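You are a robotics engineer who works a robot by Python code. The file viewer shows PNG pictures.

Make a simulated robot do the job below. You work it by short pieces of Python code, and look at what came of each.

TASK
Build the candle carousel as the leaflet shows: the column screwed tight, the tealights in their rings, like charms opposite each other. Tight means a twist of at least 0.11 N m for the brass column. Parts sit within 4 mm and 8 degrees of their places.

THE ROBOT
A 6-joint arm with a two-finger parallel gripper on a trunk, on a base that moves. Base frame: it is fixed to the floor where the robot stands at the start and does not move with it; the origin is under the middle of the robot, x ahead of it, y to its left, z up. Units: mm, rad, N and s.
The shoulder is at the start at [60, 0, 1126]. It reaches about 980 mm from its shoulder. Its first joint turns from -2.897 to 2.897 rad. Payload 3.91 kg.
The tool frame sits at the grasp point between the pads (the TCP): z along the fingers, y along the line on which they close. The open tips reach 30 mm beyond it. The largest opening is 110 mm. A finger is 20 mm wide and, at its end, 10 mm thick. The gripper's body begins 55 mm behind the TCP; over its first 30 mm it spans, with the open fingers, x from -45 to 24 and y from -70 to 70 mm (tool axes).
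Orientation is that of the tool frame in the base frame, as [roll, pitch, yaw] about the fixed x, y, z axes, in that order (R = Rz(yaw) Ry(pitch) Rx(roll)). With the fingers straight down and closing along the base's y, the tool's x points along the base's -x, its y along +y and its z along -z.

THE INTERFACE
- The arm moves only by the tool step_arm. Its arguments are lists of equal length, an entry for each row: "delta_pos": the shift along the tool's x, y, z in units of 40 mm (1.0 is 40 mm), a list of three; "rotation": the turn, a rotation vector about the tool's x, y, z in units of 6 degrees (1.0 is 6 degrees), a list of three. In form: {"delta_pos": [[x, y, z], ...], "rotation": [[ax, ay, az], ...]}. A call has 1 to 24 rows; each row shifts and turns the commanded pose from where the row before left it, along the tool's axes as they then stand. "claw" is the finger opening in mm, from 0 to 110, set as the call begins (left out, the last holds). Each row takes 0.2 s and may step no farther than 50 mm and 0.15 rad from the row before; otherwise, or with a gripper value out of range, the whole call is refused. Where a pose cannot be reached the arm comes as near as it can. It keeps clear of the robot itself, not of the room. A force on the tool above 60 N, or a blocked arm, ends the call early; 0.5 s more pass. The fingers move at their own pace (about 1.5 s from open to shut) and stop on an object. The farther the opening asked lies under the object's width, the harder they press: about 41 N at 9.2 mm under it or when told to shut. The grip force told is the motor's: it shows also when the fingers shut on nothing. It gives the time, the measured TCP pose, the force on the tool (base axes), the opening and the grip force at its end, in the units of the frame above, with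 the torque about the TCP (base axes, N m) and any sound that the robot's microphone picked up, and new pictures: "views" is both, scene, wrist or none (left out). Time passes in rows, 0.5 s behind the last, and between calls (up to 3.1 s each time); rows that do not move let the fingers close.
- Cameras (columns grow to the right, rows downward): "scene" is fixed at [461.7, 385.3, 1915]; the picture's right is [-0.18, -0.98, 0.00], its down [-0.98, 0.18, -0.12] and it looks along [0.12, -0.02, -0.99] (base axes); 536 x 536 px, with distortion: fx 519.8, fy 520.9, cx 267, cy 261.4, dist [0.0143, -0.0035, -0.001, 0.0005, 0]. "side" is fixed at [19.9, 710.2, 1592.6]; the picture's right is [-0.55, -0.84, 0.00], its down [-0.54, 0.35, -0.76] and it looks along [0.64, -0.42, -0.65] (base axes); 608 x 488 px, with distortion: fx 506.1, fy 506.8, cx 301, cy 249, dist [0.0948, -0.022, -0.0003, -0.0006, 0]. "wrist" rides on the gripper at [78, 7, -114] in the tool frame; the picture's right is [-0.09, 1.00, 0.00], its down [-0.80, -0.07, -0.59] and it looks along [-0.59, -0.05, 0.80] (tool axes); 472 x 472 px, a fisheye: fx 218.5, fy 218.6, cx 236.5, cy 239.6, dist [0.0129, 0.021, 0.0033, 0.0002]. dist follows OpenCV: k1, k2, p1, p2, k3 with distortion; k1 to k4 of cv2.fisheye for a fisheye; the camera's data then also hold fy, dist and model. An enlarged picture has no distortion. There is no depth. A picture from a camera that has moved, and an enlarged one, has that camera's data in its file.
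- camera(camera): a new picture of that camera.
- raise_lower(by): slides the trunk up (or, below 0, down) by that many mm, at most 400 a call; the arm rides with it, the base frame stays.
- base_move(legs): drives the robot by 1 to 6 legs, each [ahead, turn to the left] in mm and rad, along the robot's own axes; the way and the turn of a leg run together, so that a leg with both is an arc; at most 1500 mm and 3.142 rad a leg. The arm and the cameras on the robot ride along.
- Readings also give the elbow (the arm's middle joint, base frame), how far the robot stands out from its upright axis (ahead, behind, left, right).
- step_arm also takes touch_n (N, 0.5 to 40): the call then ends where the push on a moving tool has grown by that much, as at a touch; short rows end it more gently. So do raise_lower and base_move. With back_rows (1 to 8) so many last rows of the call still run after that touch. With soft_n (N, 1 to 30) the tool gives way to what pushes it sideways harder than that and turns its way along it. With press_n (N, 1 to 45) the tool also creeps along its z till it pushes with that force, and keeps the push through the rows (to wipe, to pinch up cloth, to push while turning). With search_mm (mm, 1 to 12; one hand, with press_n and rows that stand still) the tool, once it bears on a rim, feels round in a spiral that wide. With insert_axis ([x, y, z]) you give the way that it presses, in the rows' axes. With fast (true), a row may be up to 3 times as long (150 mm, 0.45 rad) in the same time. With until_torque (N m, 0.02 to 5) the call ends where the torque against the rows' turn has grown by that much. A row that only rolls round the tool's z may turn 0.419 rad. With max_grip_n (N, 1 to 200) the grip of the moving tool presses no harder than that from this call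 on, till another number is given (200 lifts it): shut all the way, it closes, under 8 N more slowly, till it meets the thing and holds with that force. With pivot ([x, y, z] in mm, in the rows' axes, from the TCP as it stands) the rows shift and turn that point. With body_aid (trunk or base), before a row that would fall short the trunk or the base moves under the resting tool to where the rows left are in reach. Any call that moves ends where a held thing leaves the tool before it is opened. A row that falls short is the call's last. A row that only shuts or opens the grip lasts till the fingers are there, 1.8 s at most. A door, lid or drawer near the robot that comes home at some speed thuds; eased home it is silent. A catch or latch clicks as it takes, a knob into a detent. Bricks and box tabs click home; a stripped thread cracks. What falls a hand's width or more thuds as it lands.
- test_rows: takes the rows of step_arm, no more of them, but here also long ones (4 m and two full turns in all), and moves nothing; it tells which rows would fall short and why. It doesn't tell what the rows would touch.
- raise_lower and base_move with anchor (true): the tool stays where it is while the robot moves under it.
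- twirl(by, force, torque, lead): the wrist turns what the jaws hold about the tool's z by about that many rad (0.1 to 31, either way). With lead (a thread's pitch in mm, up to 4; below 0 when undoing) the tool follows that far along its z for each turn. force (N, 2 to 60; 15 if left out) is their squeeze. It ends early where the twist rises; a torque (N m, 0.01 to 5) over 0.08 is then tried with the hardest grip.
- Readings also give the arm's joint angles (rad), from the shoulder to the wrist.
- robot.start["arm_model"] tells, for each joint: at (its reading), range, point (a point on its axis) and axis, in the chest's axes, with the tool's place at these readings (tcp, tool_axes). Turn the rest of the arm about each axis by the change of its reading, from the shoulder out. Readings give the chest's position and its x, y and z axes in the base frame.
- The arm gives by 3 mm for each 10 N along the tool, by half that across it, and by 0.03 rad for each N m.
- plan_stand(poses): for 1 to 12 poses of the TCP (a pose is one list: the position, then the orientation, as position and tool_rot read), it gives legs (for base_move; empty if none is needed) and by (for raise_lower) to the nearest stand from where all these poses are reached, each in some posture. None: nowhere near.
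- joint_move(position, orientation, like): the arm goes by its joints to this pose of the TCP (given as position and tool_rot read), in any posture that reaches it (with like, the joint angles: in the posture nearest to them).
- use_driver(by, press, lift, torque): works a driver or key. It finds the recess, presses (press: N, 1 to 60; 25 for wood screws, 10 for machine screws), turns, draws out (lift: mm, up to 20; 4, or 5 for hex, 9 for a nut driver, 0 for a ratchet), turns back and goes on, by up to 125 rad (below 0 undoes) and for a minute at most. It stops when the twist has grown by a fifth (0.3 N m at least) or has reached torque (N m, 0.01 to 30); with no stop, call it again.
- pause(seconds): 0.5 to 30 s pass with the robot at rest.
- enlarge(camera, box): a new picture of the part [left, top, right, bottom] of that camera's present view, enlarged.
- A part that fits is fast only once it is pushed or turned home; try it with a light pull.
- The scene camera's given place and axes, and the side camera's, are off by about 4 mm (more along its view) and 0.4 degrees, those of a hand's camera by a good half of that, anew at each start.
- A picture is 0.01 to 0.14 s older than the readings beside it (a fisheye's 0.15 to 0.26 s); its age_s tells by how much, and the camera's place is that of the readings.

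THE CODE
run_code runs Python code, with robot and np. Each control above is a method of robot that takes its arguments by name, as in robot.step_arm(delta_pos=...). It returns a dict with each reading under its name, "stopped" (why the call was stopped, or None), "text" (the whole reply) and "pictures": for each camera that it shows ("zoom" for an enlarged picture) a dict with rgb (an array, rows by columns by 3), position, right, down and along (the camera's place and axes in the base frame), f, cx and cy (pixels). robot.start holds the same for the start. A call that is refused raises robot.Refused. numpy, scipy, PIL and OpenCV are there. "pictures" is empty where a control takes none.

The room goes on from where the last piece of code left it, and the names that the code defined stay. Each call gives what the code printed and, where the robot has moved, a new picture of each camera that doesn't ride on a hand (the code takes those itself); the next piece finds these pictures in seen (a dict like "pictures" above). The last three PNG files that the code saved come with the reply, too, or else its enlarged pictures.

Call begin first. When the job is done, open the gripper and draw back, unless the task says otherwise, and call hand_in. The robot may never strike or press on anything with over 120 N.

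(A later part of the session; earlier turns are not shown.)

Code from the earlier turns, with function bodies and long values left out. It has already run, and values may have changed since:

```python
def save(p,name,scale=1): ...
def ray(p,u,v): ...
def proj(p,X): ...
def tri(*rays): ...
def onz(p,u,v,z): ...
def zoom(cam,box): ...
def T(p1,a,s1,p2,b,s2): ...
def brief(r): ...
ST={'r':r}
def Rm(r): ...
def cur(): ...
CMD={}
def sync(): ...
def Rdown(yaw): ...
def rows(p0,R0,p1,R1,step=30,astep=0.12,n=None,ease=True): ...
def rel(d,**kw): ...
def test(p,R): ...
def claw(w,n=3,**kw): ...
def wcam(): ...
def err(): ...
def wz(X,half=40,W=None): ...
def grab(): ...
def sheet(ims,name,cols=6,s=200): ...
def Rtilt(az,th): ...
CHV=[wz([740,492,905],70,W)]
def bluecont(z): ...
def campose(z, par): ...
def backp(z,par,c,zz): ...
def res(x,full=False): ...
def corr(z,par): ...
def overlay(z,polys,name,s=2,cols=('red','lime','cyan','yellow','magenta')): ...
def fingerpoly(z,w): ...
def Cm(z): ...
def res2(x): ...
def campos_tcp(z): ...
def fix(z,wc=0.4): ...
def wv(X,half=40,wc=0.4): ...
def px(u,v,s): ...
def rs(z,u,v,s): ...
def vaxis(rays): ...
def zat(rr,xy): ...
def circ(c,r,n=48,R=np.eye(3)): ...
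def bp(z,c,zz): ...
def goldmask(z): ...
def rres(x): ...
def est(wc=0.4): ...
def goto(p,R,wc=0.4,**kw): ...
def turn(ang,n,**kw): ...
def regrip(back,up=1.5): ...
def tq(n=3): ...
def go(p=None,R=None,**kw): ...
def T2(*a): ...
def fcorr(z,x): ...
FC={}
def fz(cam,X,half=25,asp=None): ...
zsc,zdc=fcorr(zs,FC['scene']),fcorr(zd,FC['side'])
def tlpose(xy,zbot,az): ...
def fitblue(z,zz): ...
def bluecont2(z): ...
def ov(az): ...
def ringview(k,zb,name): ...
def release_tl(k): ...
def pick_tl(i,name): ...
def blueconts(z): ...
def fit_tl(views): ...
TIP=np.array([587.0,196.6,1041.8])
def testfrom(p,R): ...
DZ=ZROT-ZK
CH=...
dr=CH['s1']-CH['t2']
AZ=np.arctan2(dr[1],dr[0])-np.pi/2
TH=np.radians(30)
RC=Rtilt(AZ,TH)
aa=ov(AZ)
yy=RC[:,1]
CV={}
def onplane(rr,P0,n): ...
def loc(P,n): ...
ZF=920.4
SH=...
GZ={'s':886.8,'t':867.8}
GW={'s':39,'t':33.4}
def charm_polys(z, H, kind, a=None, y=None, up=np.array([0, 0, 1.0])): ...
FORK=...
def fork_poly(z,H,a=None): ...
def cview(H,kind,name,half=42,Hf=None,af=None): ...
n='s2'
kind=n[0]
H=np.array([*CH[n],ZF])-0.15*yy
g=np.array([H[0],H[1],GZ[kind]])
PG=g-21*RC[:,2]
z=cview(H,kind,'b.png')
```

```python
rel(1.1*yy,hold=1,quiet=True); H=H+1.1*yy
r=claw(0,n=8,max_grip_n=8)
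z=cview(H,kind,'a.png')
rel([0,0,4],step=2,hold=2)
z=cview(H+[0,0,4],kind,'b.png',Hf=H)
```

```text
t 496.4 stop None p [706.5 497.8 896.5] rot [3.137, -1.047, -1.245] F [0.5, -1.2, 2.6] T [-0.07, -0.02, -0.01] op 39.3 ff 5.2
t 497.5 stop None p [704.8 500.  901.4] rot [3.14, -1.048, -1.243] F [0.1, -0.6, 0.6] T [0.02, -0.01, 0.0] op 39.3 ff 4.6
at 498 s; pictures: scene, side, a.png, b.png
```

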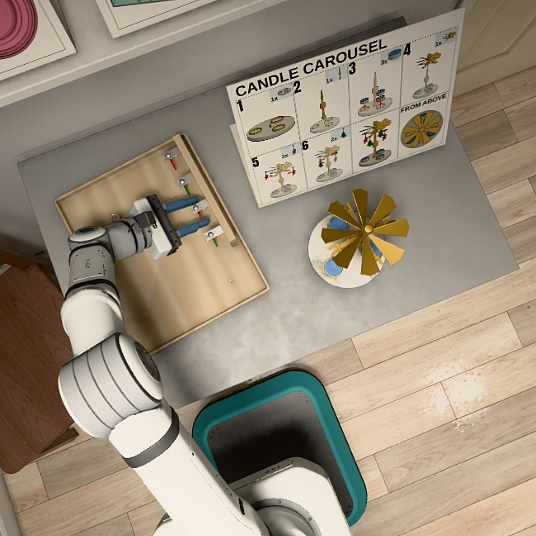

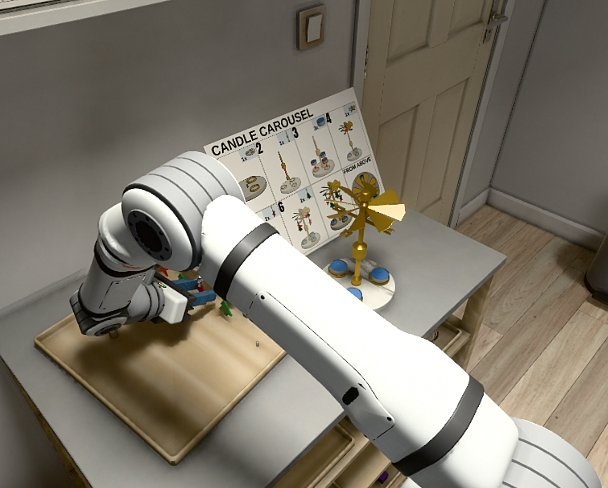

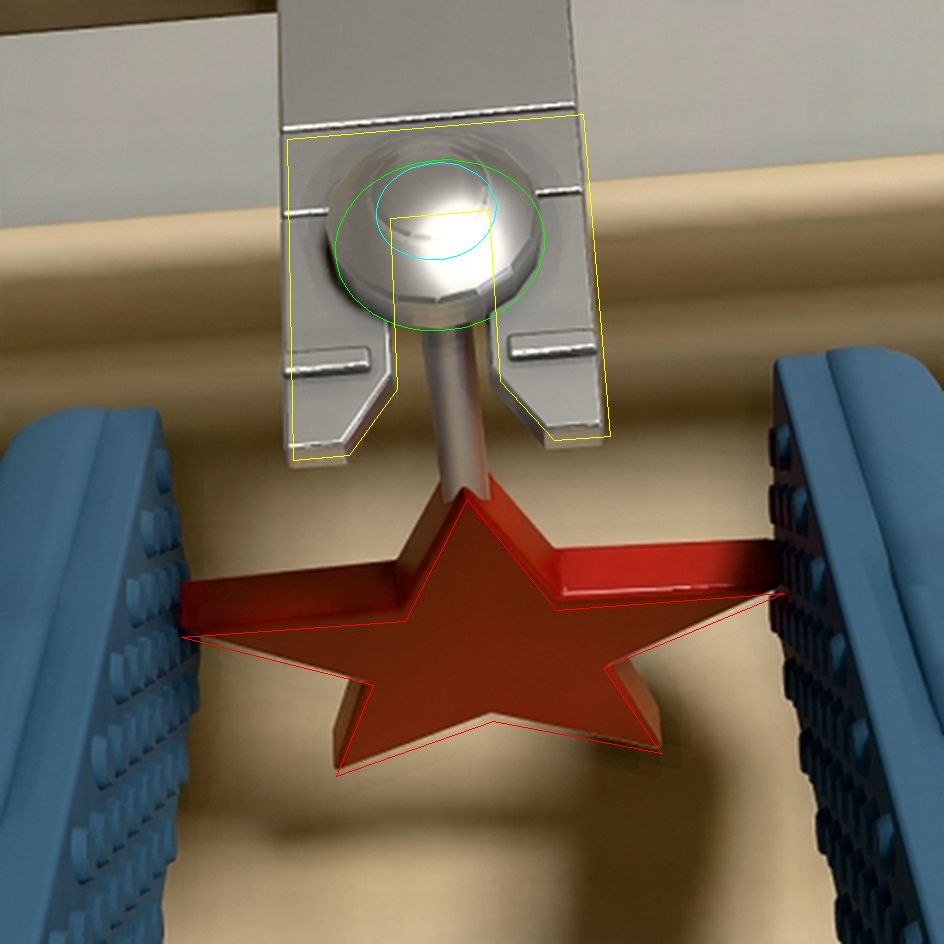

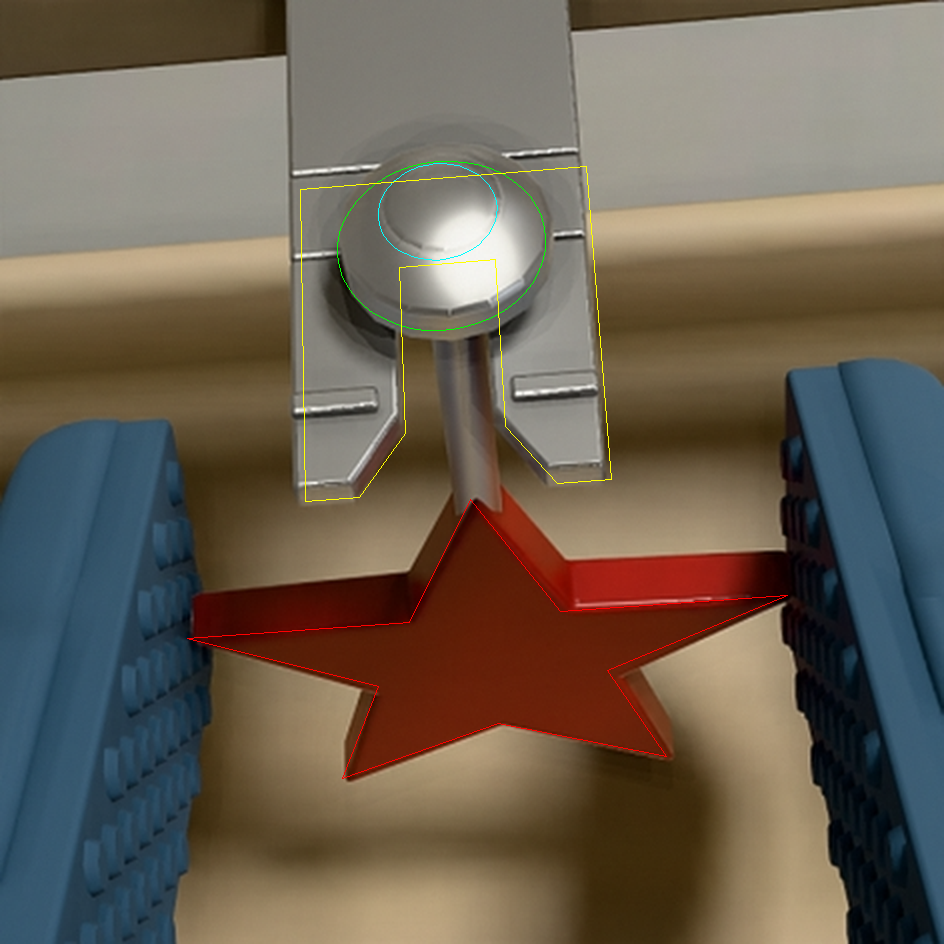

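```python
HT=RC.T@(H-(PG+1.1*yy)); print(HT)
rel([0,0,0.7],quiet=True)
rel(-aa*24,step=6,hold=1,touch_n=3)
rel(-aa*15+[0,0,60],step=20,hold=1)
p_,R_=CMD['p'],CMD['R']
z=wv(p_+R_@HT+[0,0,-22],42); overlay(z,charm_polys(z,z['tp']+z['tR']@HT,kind),'c.png')
FAZ=AZ+np.pi; ZRF=863.7+DZ
def forkH(faz,zf=None): return np.array([TIP[0],TIP[1],ZRF if zf is None else zf])+52.5*ov(faz)
def rotor_polys(z,faz):
    o=[]
    for k in range(4): o+=fork_poly(z,forkH(faz+k*np.pi/2),-ov(faz+k*np.pi/2))
    return o
za=fz('scene',[*TIP[:2],1030],48); overlay(za,rotor_polys(za,FAZ),'a.png',1.8)
zb=fz('side',[*TIP[:2],1030],50); overlay(zb,rotor_polys(zb,FAZ),'b.png',1.6)
```

```text
[29.1 -0.   4.2]
t 499.6 stop None p [696.9 521.7 901.4] rot [3.138, -1.048, -1.243] F [0.4, -0.9, -0.2] T [0.02, 0.0, -0.01] op 39.3 ff 5.1
t 501.2 stop None p [693.6 535.7 961.7] rot [3.138, -1.048, -1.243] F [0.0, -1.0, 0.4] T [-0.01, -0.01, 0.01] op 39.3 ff 4.7
at 501 s; pictures: scene, side, c.png, a.png, b.png
```

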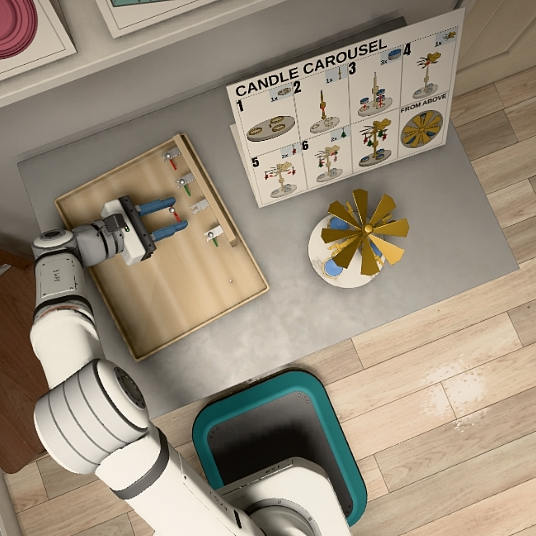

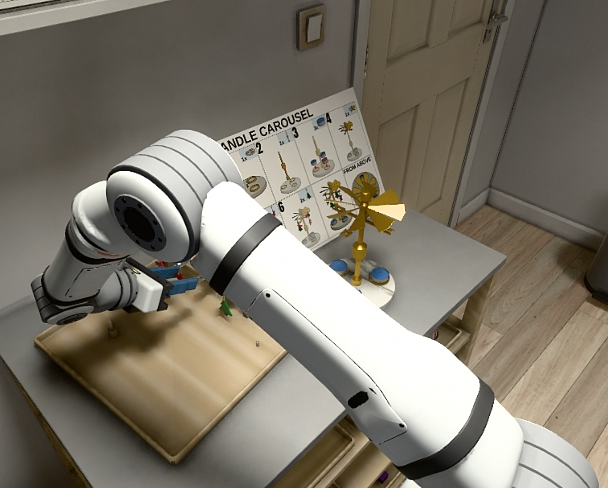

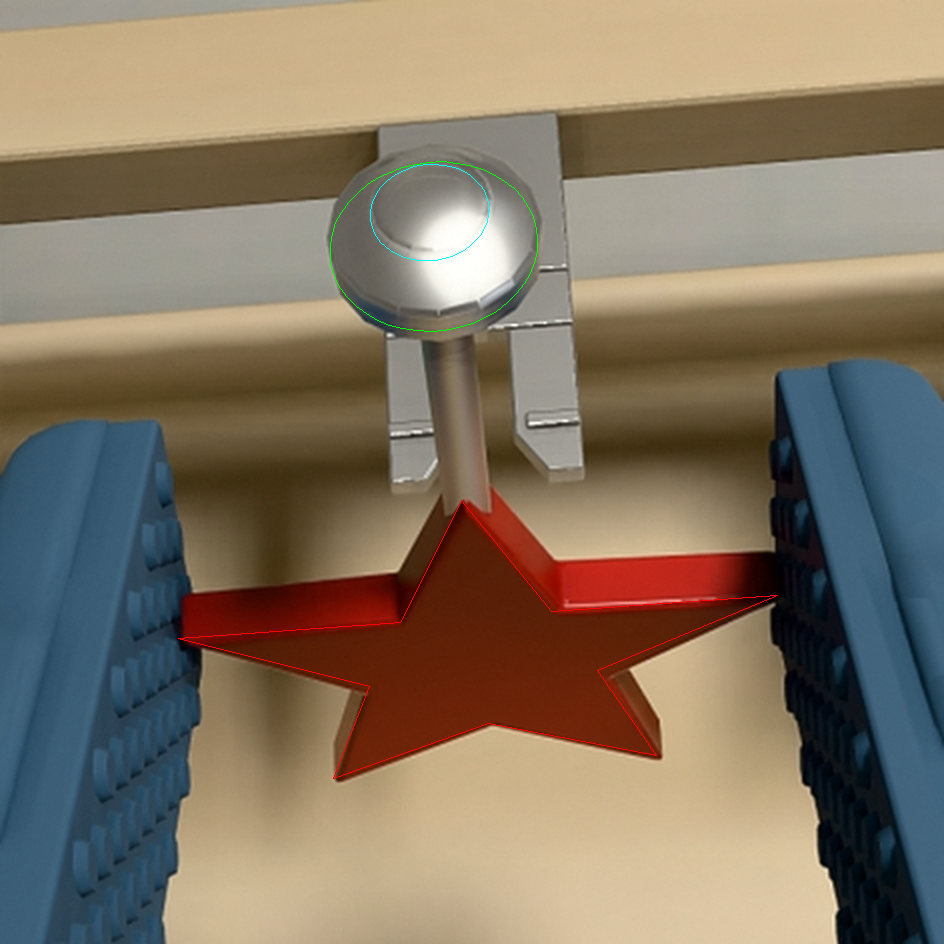

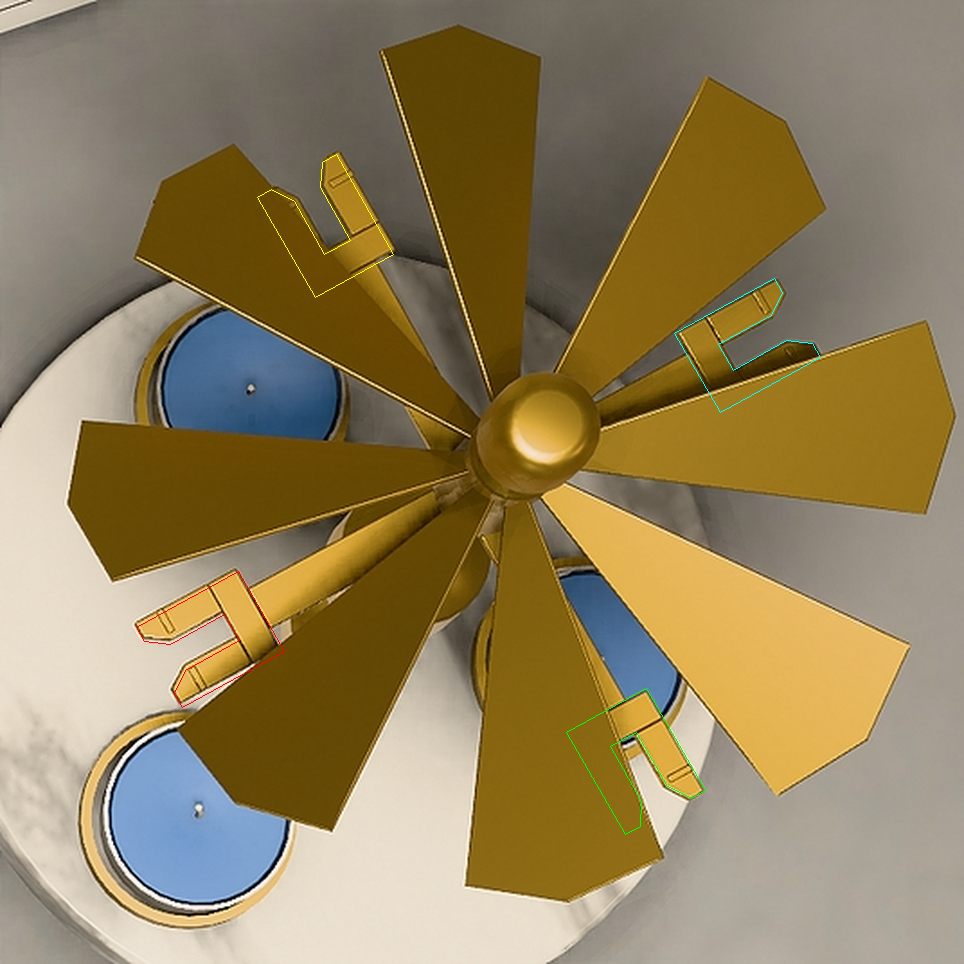

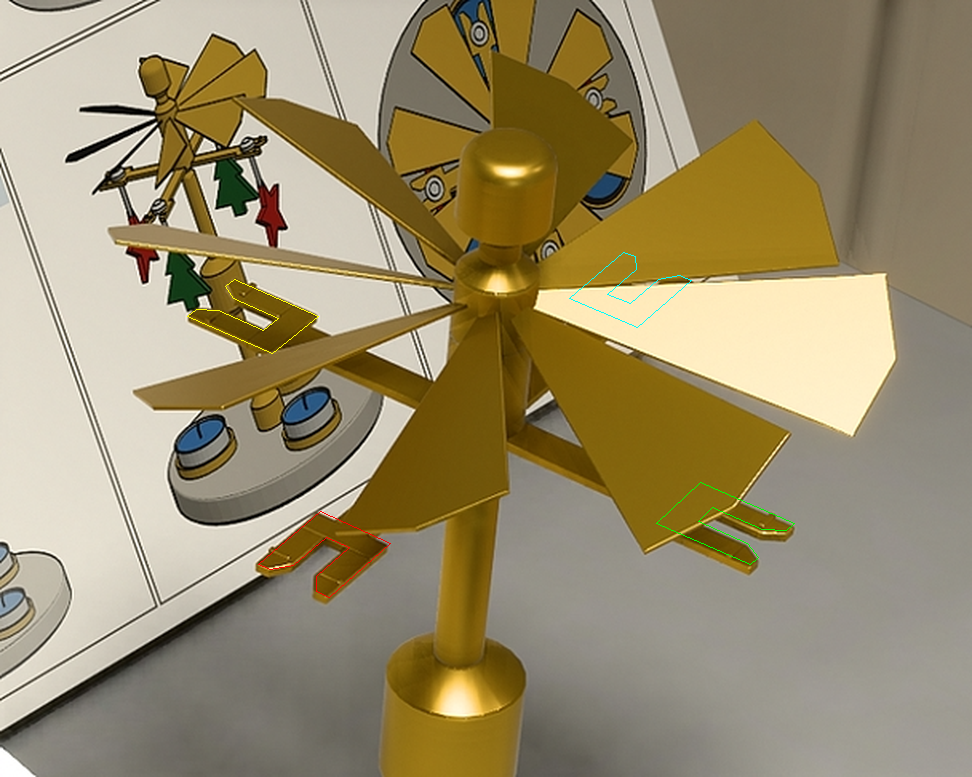

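```python
FAZ=np.radians(108.3)
def hang_pose(faz,back,up):
    R=Rtilt(faz+np.pi,TH); Hf=forkH(faz); return Hf+ov(faz)*back+[0,0,up]-R@HT,R
def rview(kind,name,faz,half=45):
    z=wv(forkH(faz)+[0,0,-18]+ov(faz)*5,half); Hh=z['tp']+z['tR']@HT
    overlay(z,charm_polys(z,Hh,kind,a=-ov(faz),y=z['tR'][:,1])+fork_poly(z,forkH(faz),-ov(faz)),name)
    d=Hh-forkH(faz); print('head rel fork: out %.2f right %.2f up %.2f'%(d@ov(faz),d@z['tR'][:,1],d[2])); return z
p,R=hang_pose(FAZ,70,5)
go([CMD['p'][0]-10,CMD['p'][1],1010],step=25,quiet=True)
print(test(p,R))
go(p,R,step=25)
p,R=hang_pose(FAZ,22,5)
goto(p,R,step=12,hold=2)
z=rview(kind,'a.png',FAZ)
zb=fz('side',forkH(FAZ),30); Hh=z['tp']+z['tR']@HT; overlay(zb,charm_polys(zb,Hh,kind)+fork_poly(zb,forkH(FAZ),-ov(FAZ)),'b.png',1.5)
za=fz('scene',forkH(FAZ),25); overlay(za,charm_polys(za,Hh,kind)+fork_poly(za,forkH(FAZ),-ov(FAZ)),'c.png',1.5)
```

```text
every row is in reach
t 505.4 stop None p [ 544.5  330.  1004.2] rot [3.14, -1.048, -1.245] F [-0.2, -0.4, -0.8] T [0.0, -0.02, 0.01] op 39.3 ff 5.0
t 507.0 stop None p [ 557.5  283.8 1003. ] rot [-3.134, -1.048, -1.258] F [0.7, -0.6, 0.0] T [0.02, 0.0, -0.02] op 39.3 ff 5.0
head rel fork: out 21.94 right 0.71 up 4.50
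at 507 s; pictures: scene, side, a.png, b.png, c.png
```

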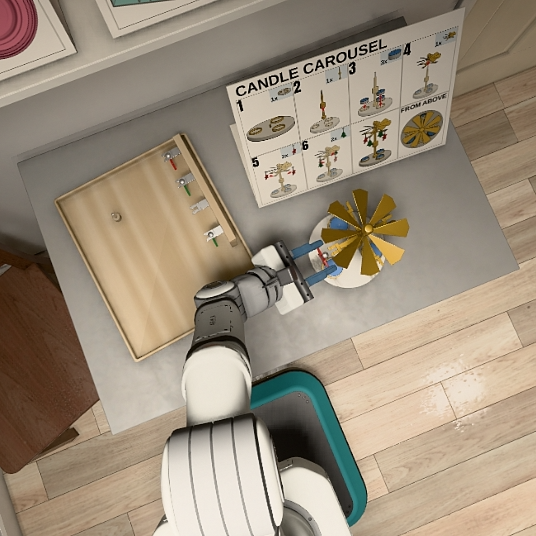

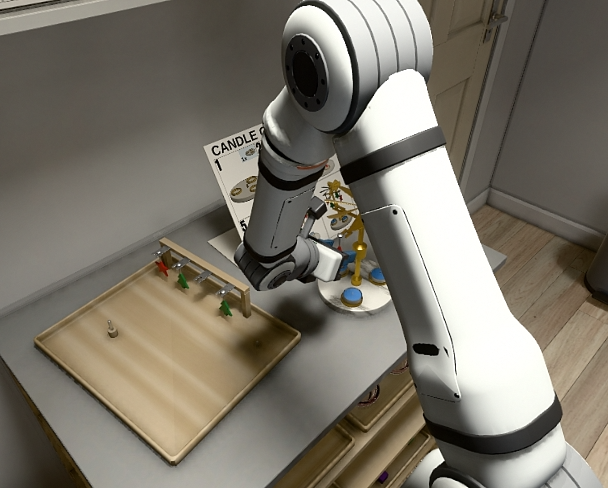

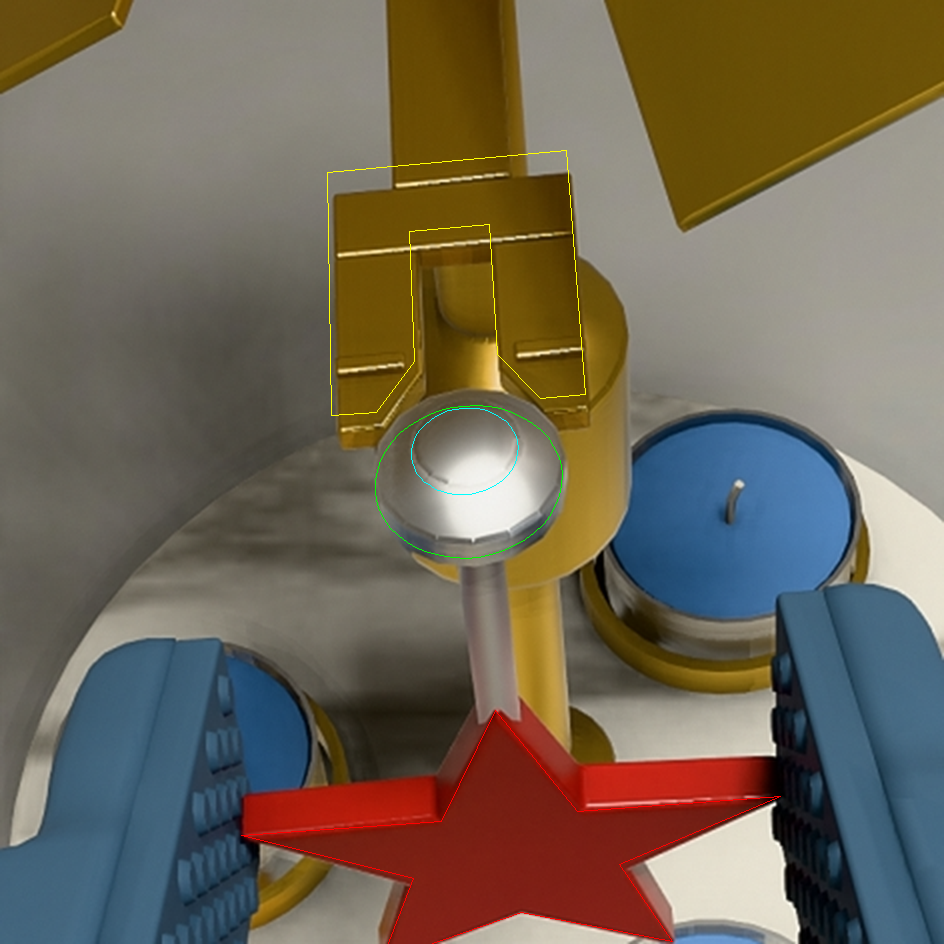

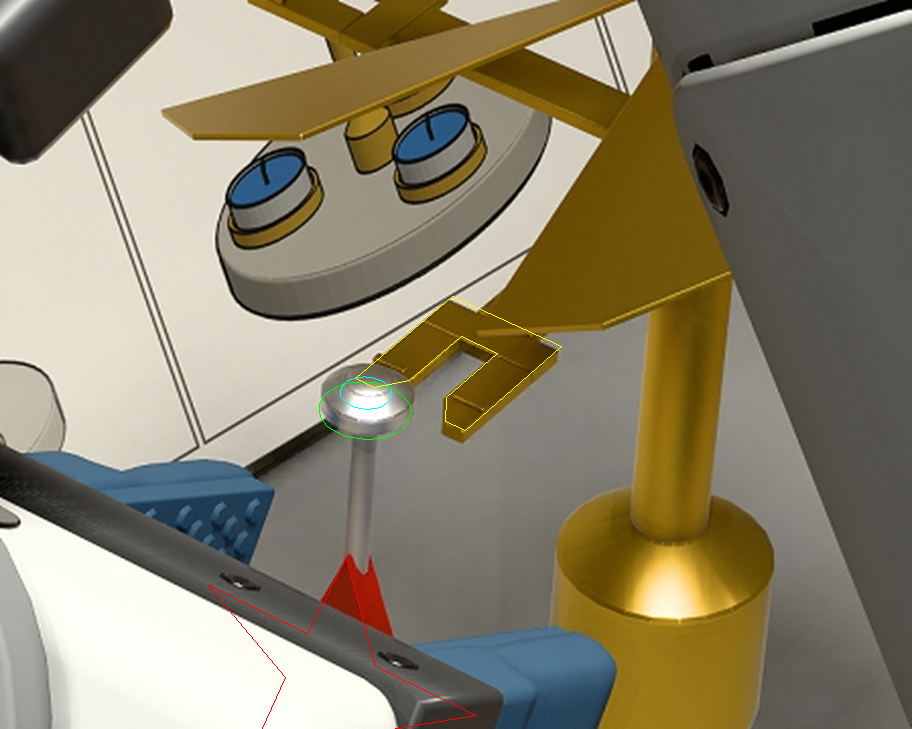

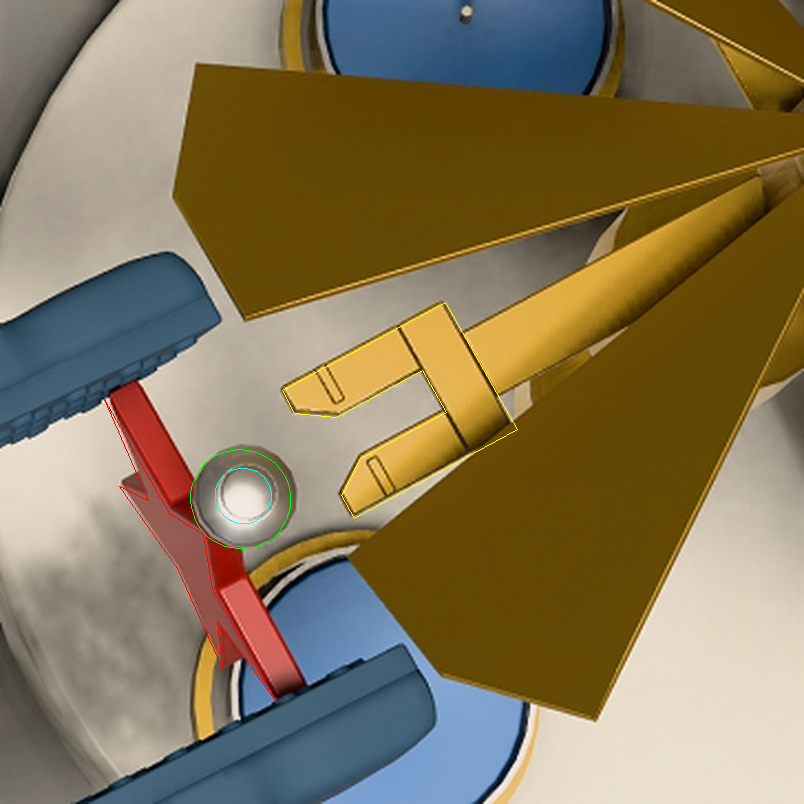

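```python
def tri3(kind,faz):
    z=rview(kind,'a.png',faz); Hh=z['tp']+z['tR']@HT
    zb=fz('side',forkH(faz),18); overlay(zb,fork_poly(zb,forkH(faz),-ov(faz)),'b.png',1.2)
    za=fz('scene',forkH(faz),15); overlay(za,fork_poly(za,forkH(faz),-ov(faz))+[(za,circ(Hh+[0,0,2],5.35))],'c.png',1.4)
rel(-0.4*R[:,1]-ov(FAZ)*13,step=4,hold=2)
tri3(kind,FAZ)
```

```text
t 508.5 stop None p [ 562.2  271.1 1004.6] rot [-3.134, -1.048, -1.257] F [-0.4, 0.2, -0.4] T [0.01, 0.01, 0.03] op 39.3 ff 4.8
head rel fork: out 8.74 right -0.49 up 5.27
at 509 s; pictures: scene, side, a.png, b.png, c.png
```

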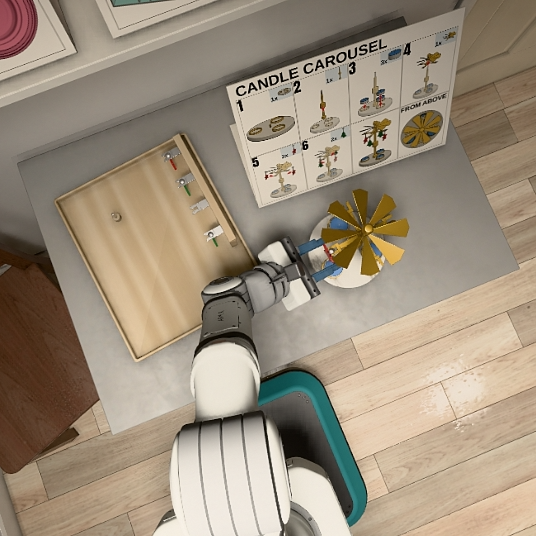

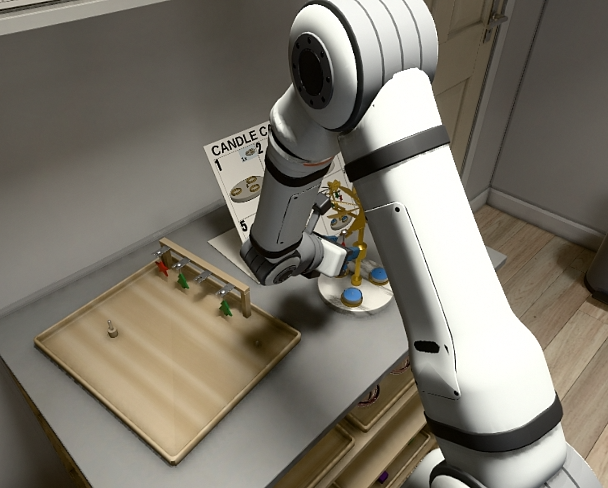

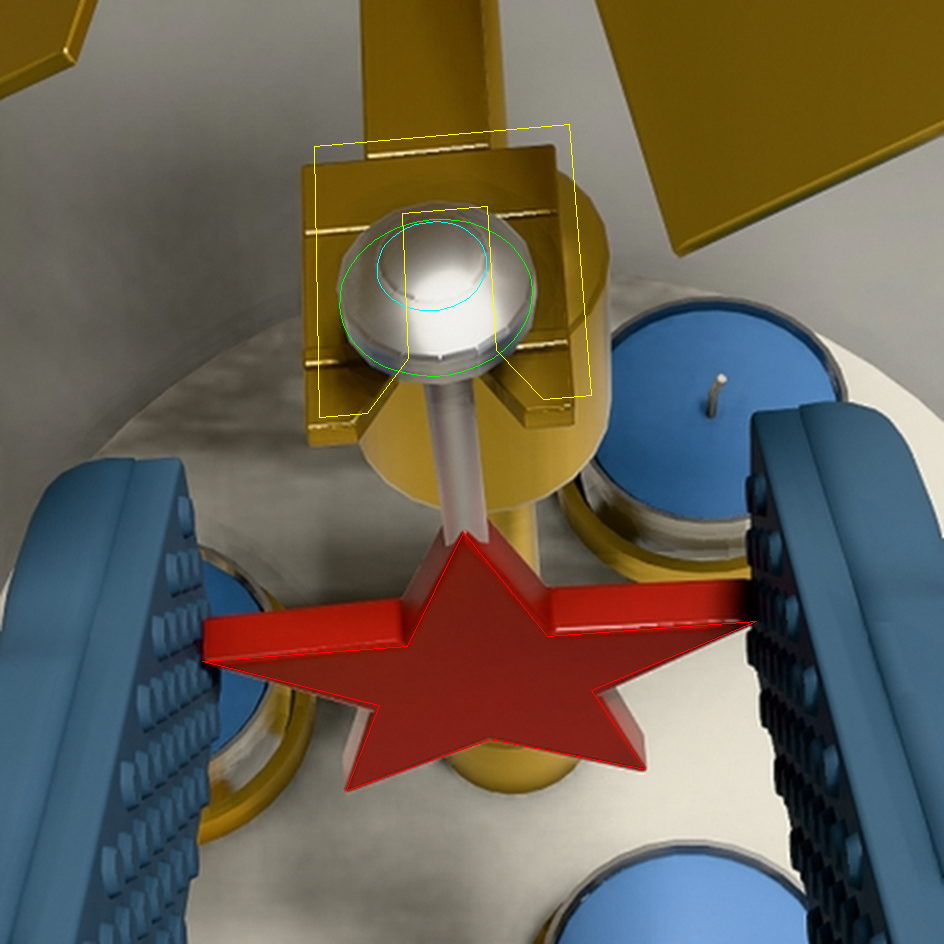

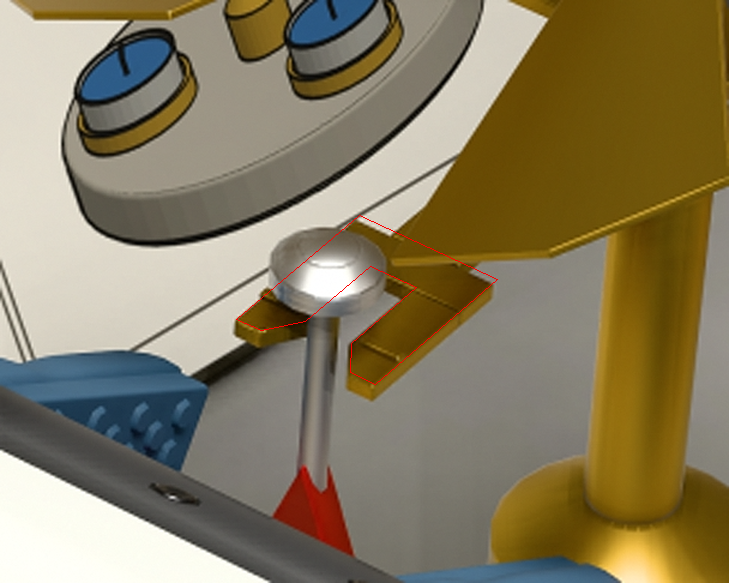

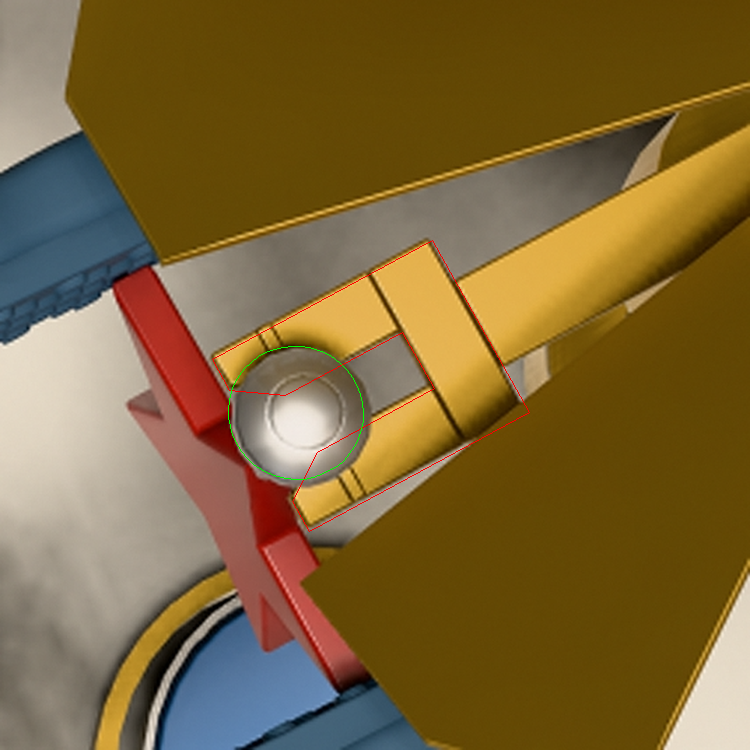

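```python
rel(-0.3*R[:,1]-ov(FAZ)*8.7,step=3,hold=1,touch_n=3)
rel([0,0,-3],step=2,hold=2)
tri3(kind,FAZ)
```

```text
t 509.9 stop None p [ 564.8  262.6 1005.3] rot [-3.134, -1.048, -1.257] F [0.3, -0.7, 0.2] T [-0.04, -0.01, 0.0] op 39.3 ff 4.9
t 511.0 stop None p [ 564.1  261.7 1002.5] rot [-3.134, -1.048, -1.257] F [0.6, -1.1, 0.2] T [-0.04, -0.01, 0.0] op 39.3 ff 5.5
head rel fork: out -0.52 right 0.20 up 2.22
at 511 s; pictures: scene, side, a.png, b.png, c.png
```

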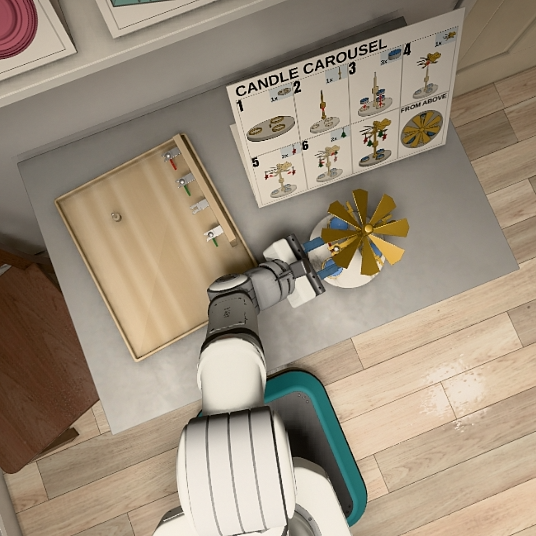

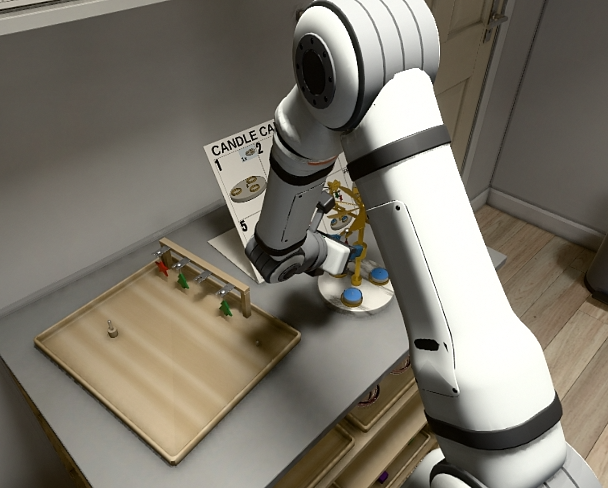

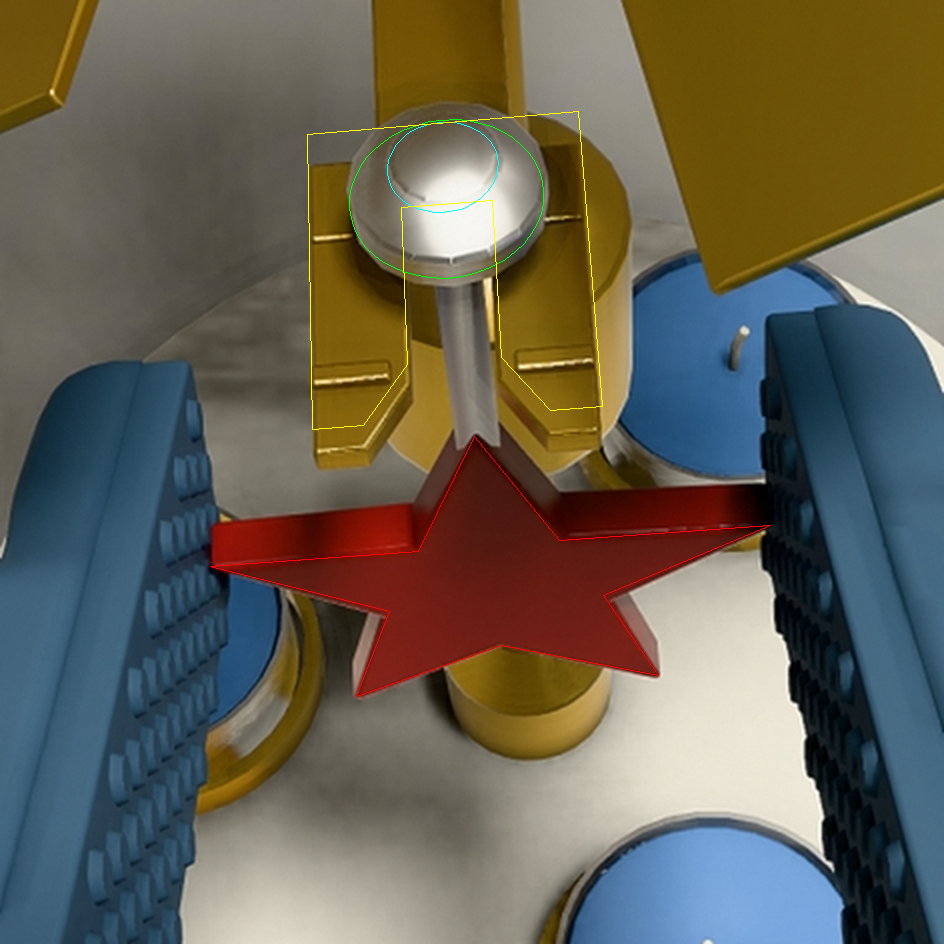

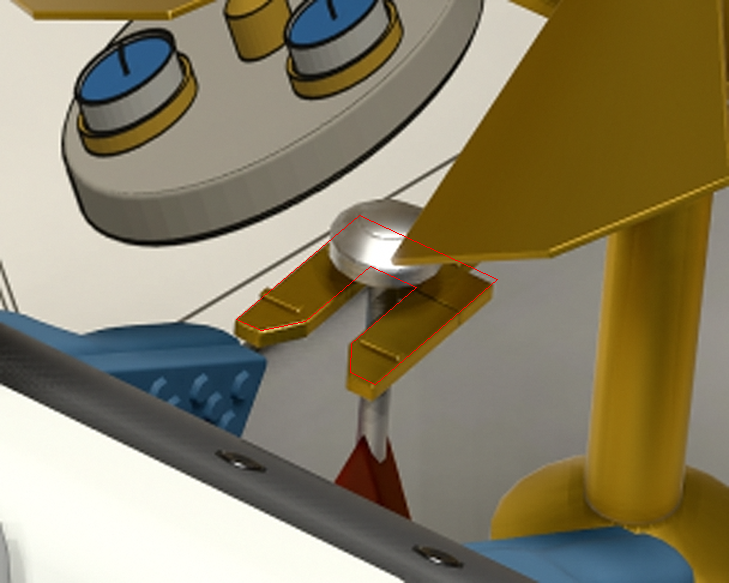

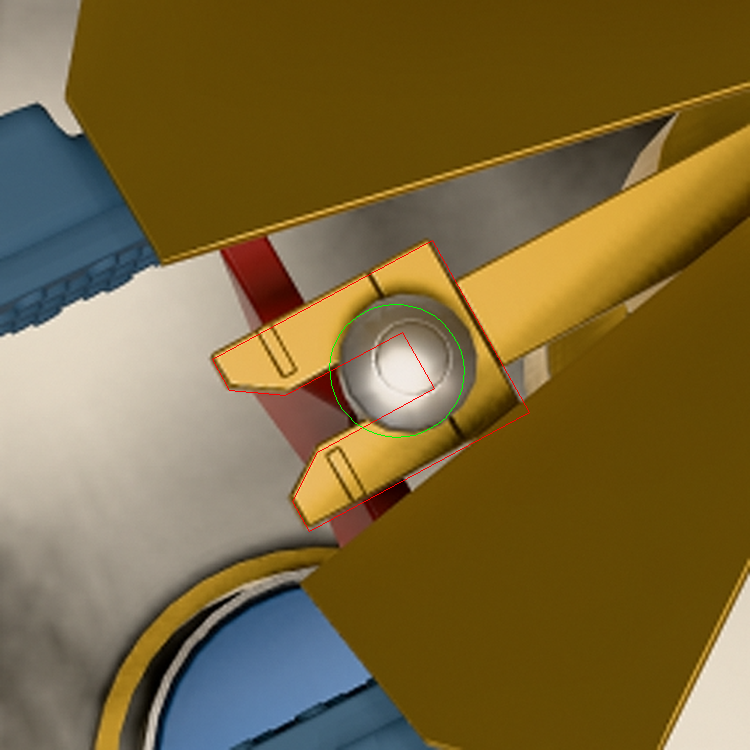

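```python
rel(ov(FAZ)*1.1,hold=1,quiet=True)
rel([0,0,-2.2],step=1.5,hold=2)
z=rview(kind,'a.png',FAZ)
claw(GW[kind]+12,n=5)
z=rview(kind,'b.png',FAZ)
za=fz('scene',forkH(FAZ),15); overlay(za,fork_poly(za,forkH(FAZ),-ov(FAZ))+[(za,circ(forkH(FAZ)+[0,0,2],5.35))],'c.png',1.4)
```

```text
t 512.7 stop None p [565.  263.7 999.2] rot [-3.134, -1.048, -1.257] F [-0.1, -0.6, 0.0] T [-0.01, 0.01, -0.02] op 39.3 ff 5.1
head rel fork: out 0.95 right -0.59 up 0.09
t 514.3 stop None p [565.1 263.7 998.9] rot [-3.134, -1.048, -1.257] F [-0.2, -0.4, -0.5] T [0.01, -0.02, 0.0] op 51.4 ff 0.0
head rel fork: out 0.94 right -0.64 up -0.06
at 514 s; pictures: scene, side, a.png, b.png, c.png
```

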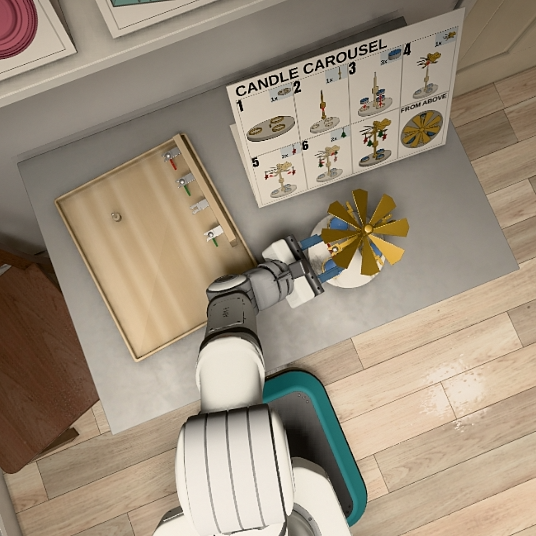

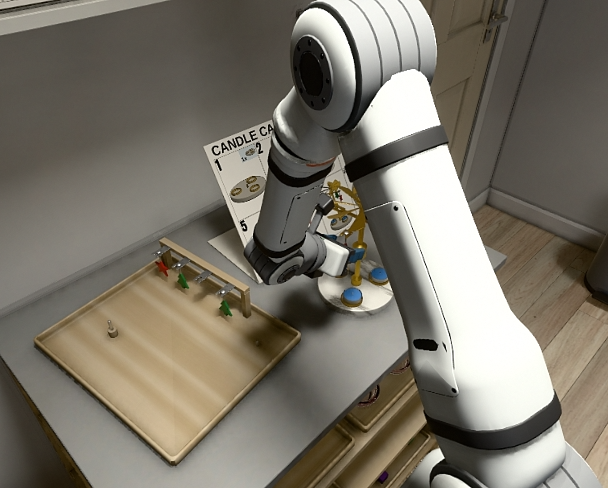

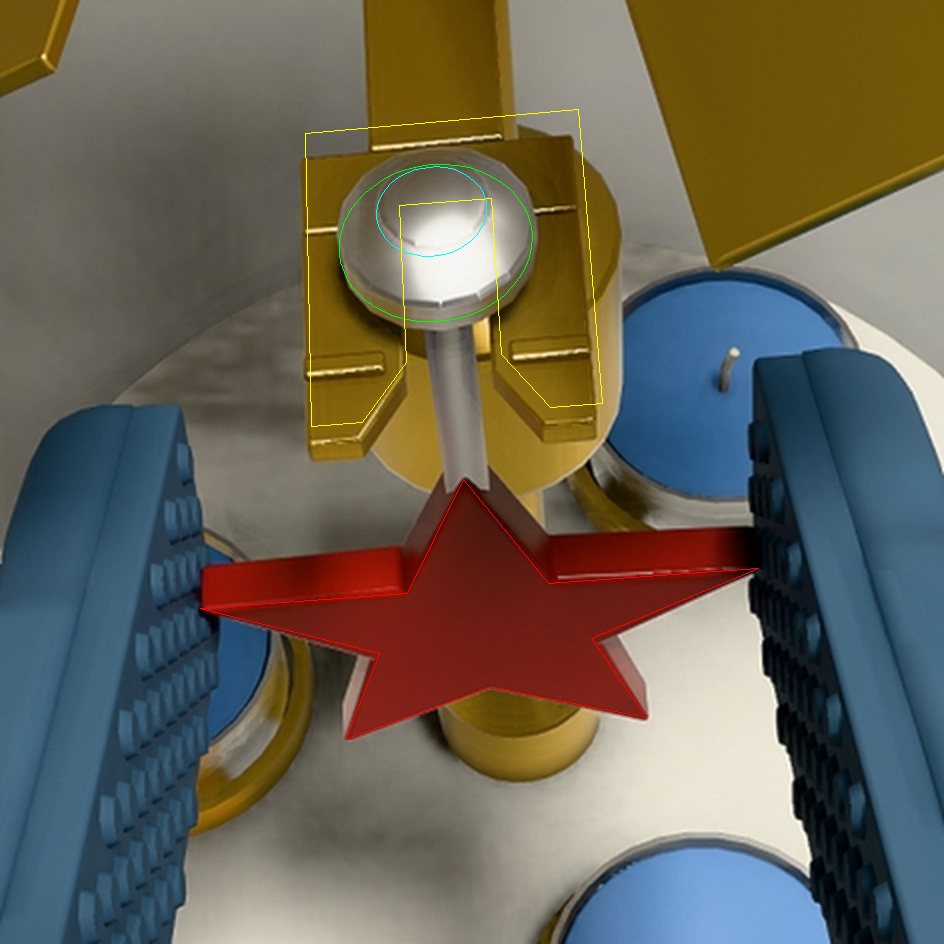

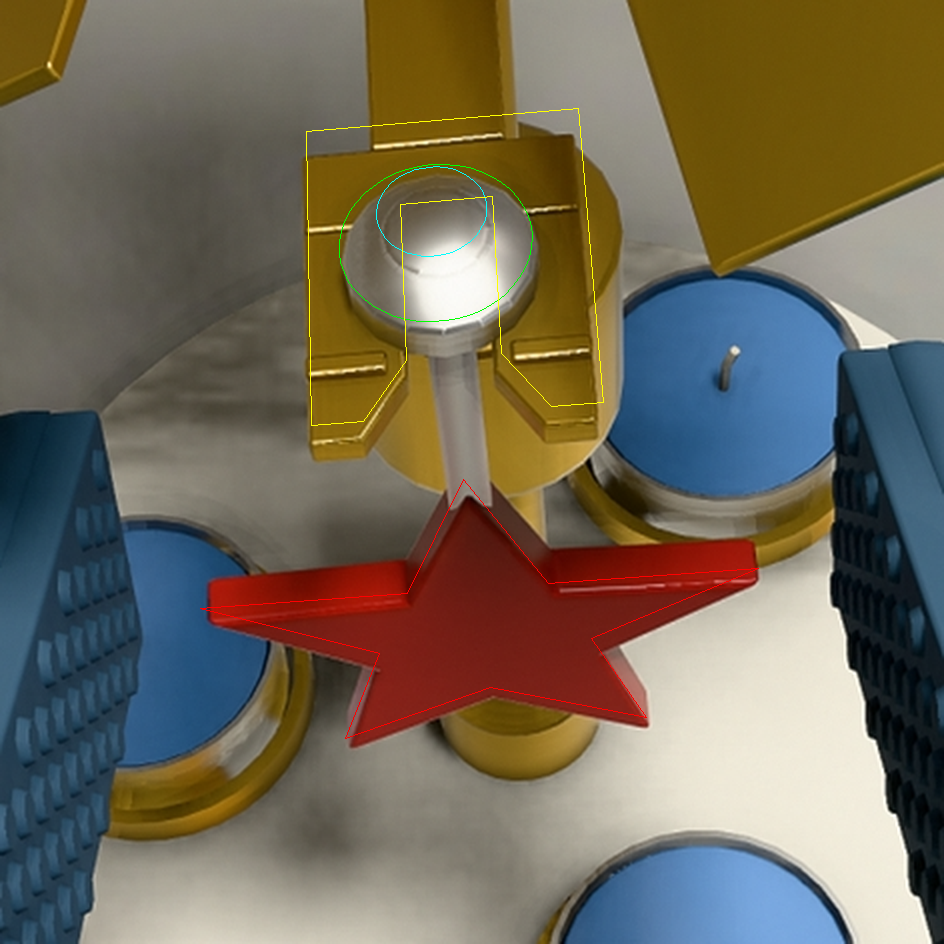

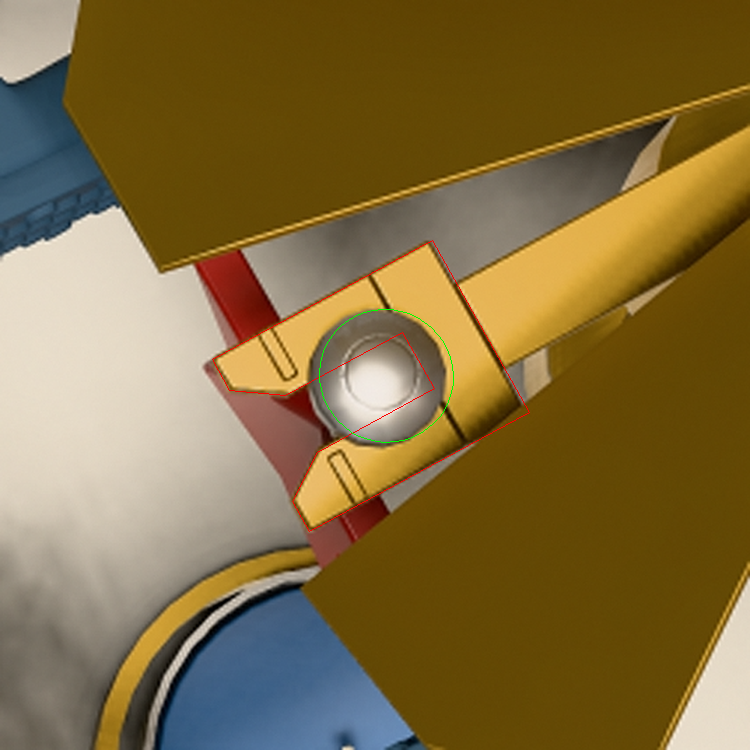

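```python
def retreat():
    Rr=CMD['R']; a=Rr[:,2].copy(); a[2]=0; a/=np.linalg.norm(a)
    rel(-a*25,step=8,quiet=True); rel(-a*55+[0,0,10],step=20,quiet=True)
def to_knob(yaw):
    go([CMD['p'][0],CMD['p'][1],1150],Rtilt(AZ,np.radians(65)),quiet=True,claw=36)
    go([*TIP[:2],1150],Rdown(yaw),quiet=True)
    goto([*TIP[:2],1128],Rdown(yaw),hold=2,step=12)
def kview(name):
    z=wv([*TIP[:2],1072],35); overlay(z,[(z,circ([*TIP[:2],zz+DZ],r_)) for zz,r_ in [(926,5),(923,8.5),(911,8.5)]]+[(z,fingerpoly(z,ST['r']['opening']))],name); return z
retreat()
to_knob(1.9)
z=kview('a.png'); print(z['tp'])
zb=fz('side',[*TIP[:2],1030],50); overlay(zb,rotor_polys(zb,FAZ)+[(zb,circ([*TIP[:2],923+DZ],8.5))],'b.png',1.6)
```

```text
t 522.3 stop None p [ 586.7  195.6 1129.8] rot [-3.138, 0.002, -1.238] F [0.1, 0.5, -0.6] T [-0.03, 0.01, 0.03] op 35.9 ff 0.1
[ 586.51  196.03 1128.98]
at 522 s; pictures: scene, side, a.png, b.png
```

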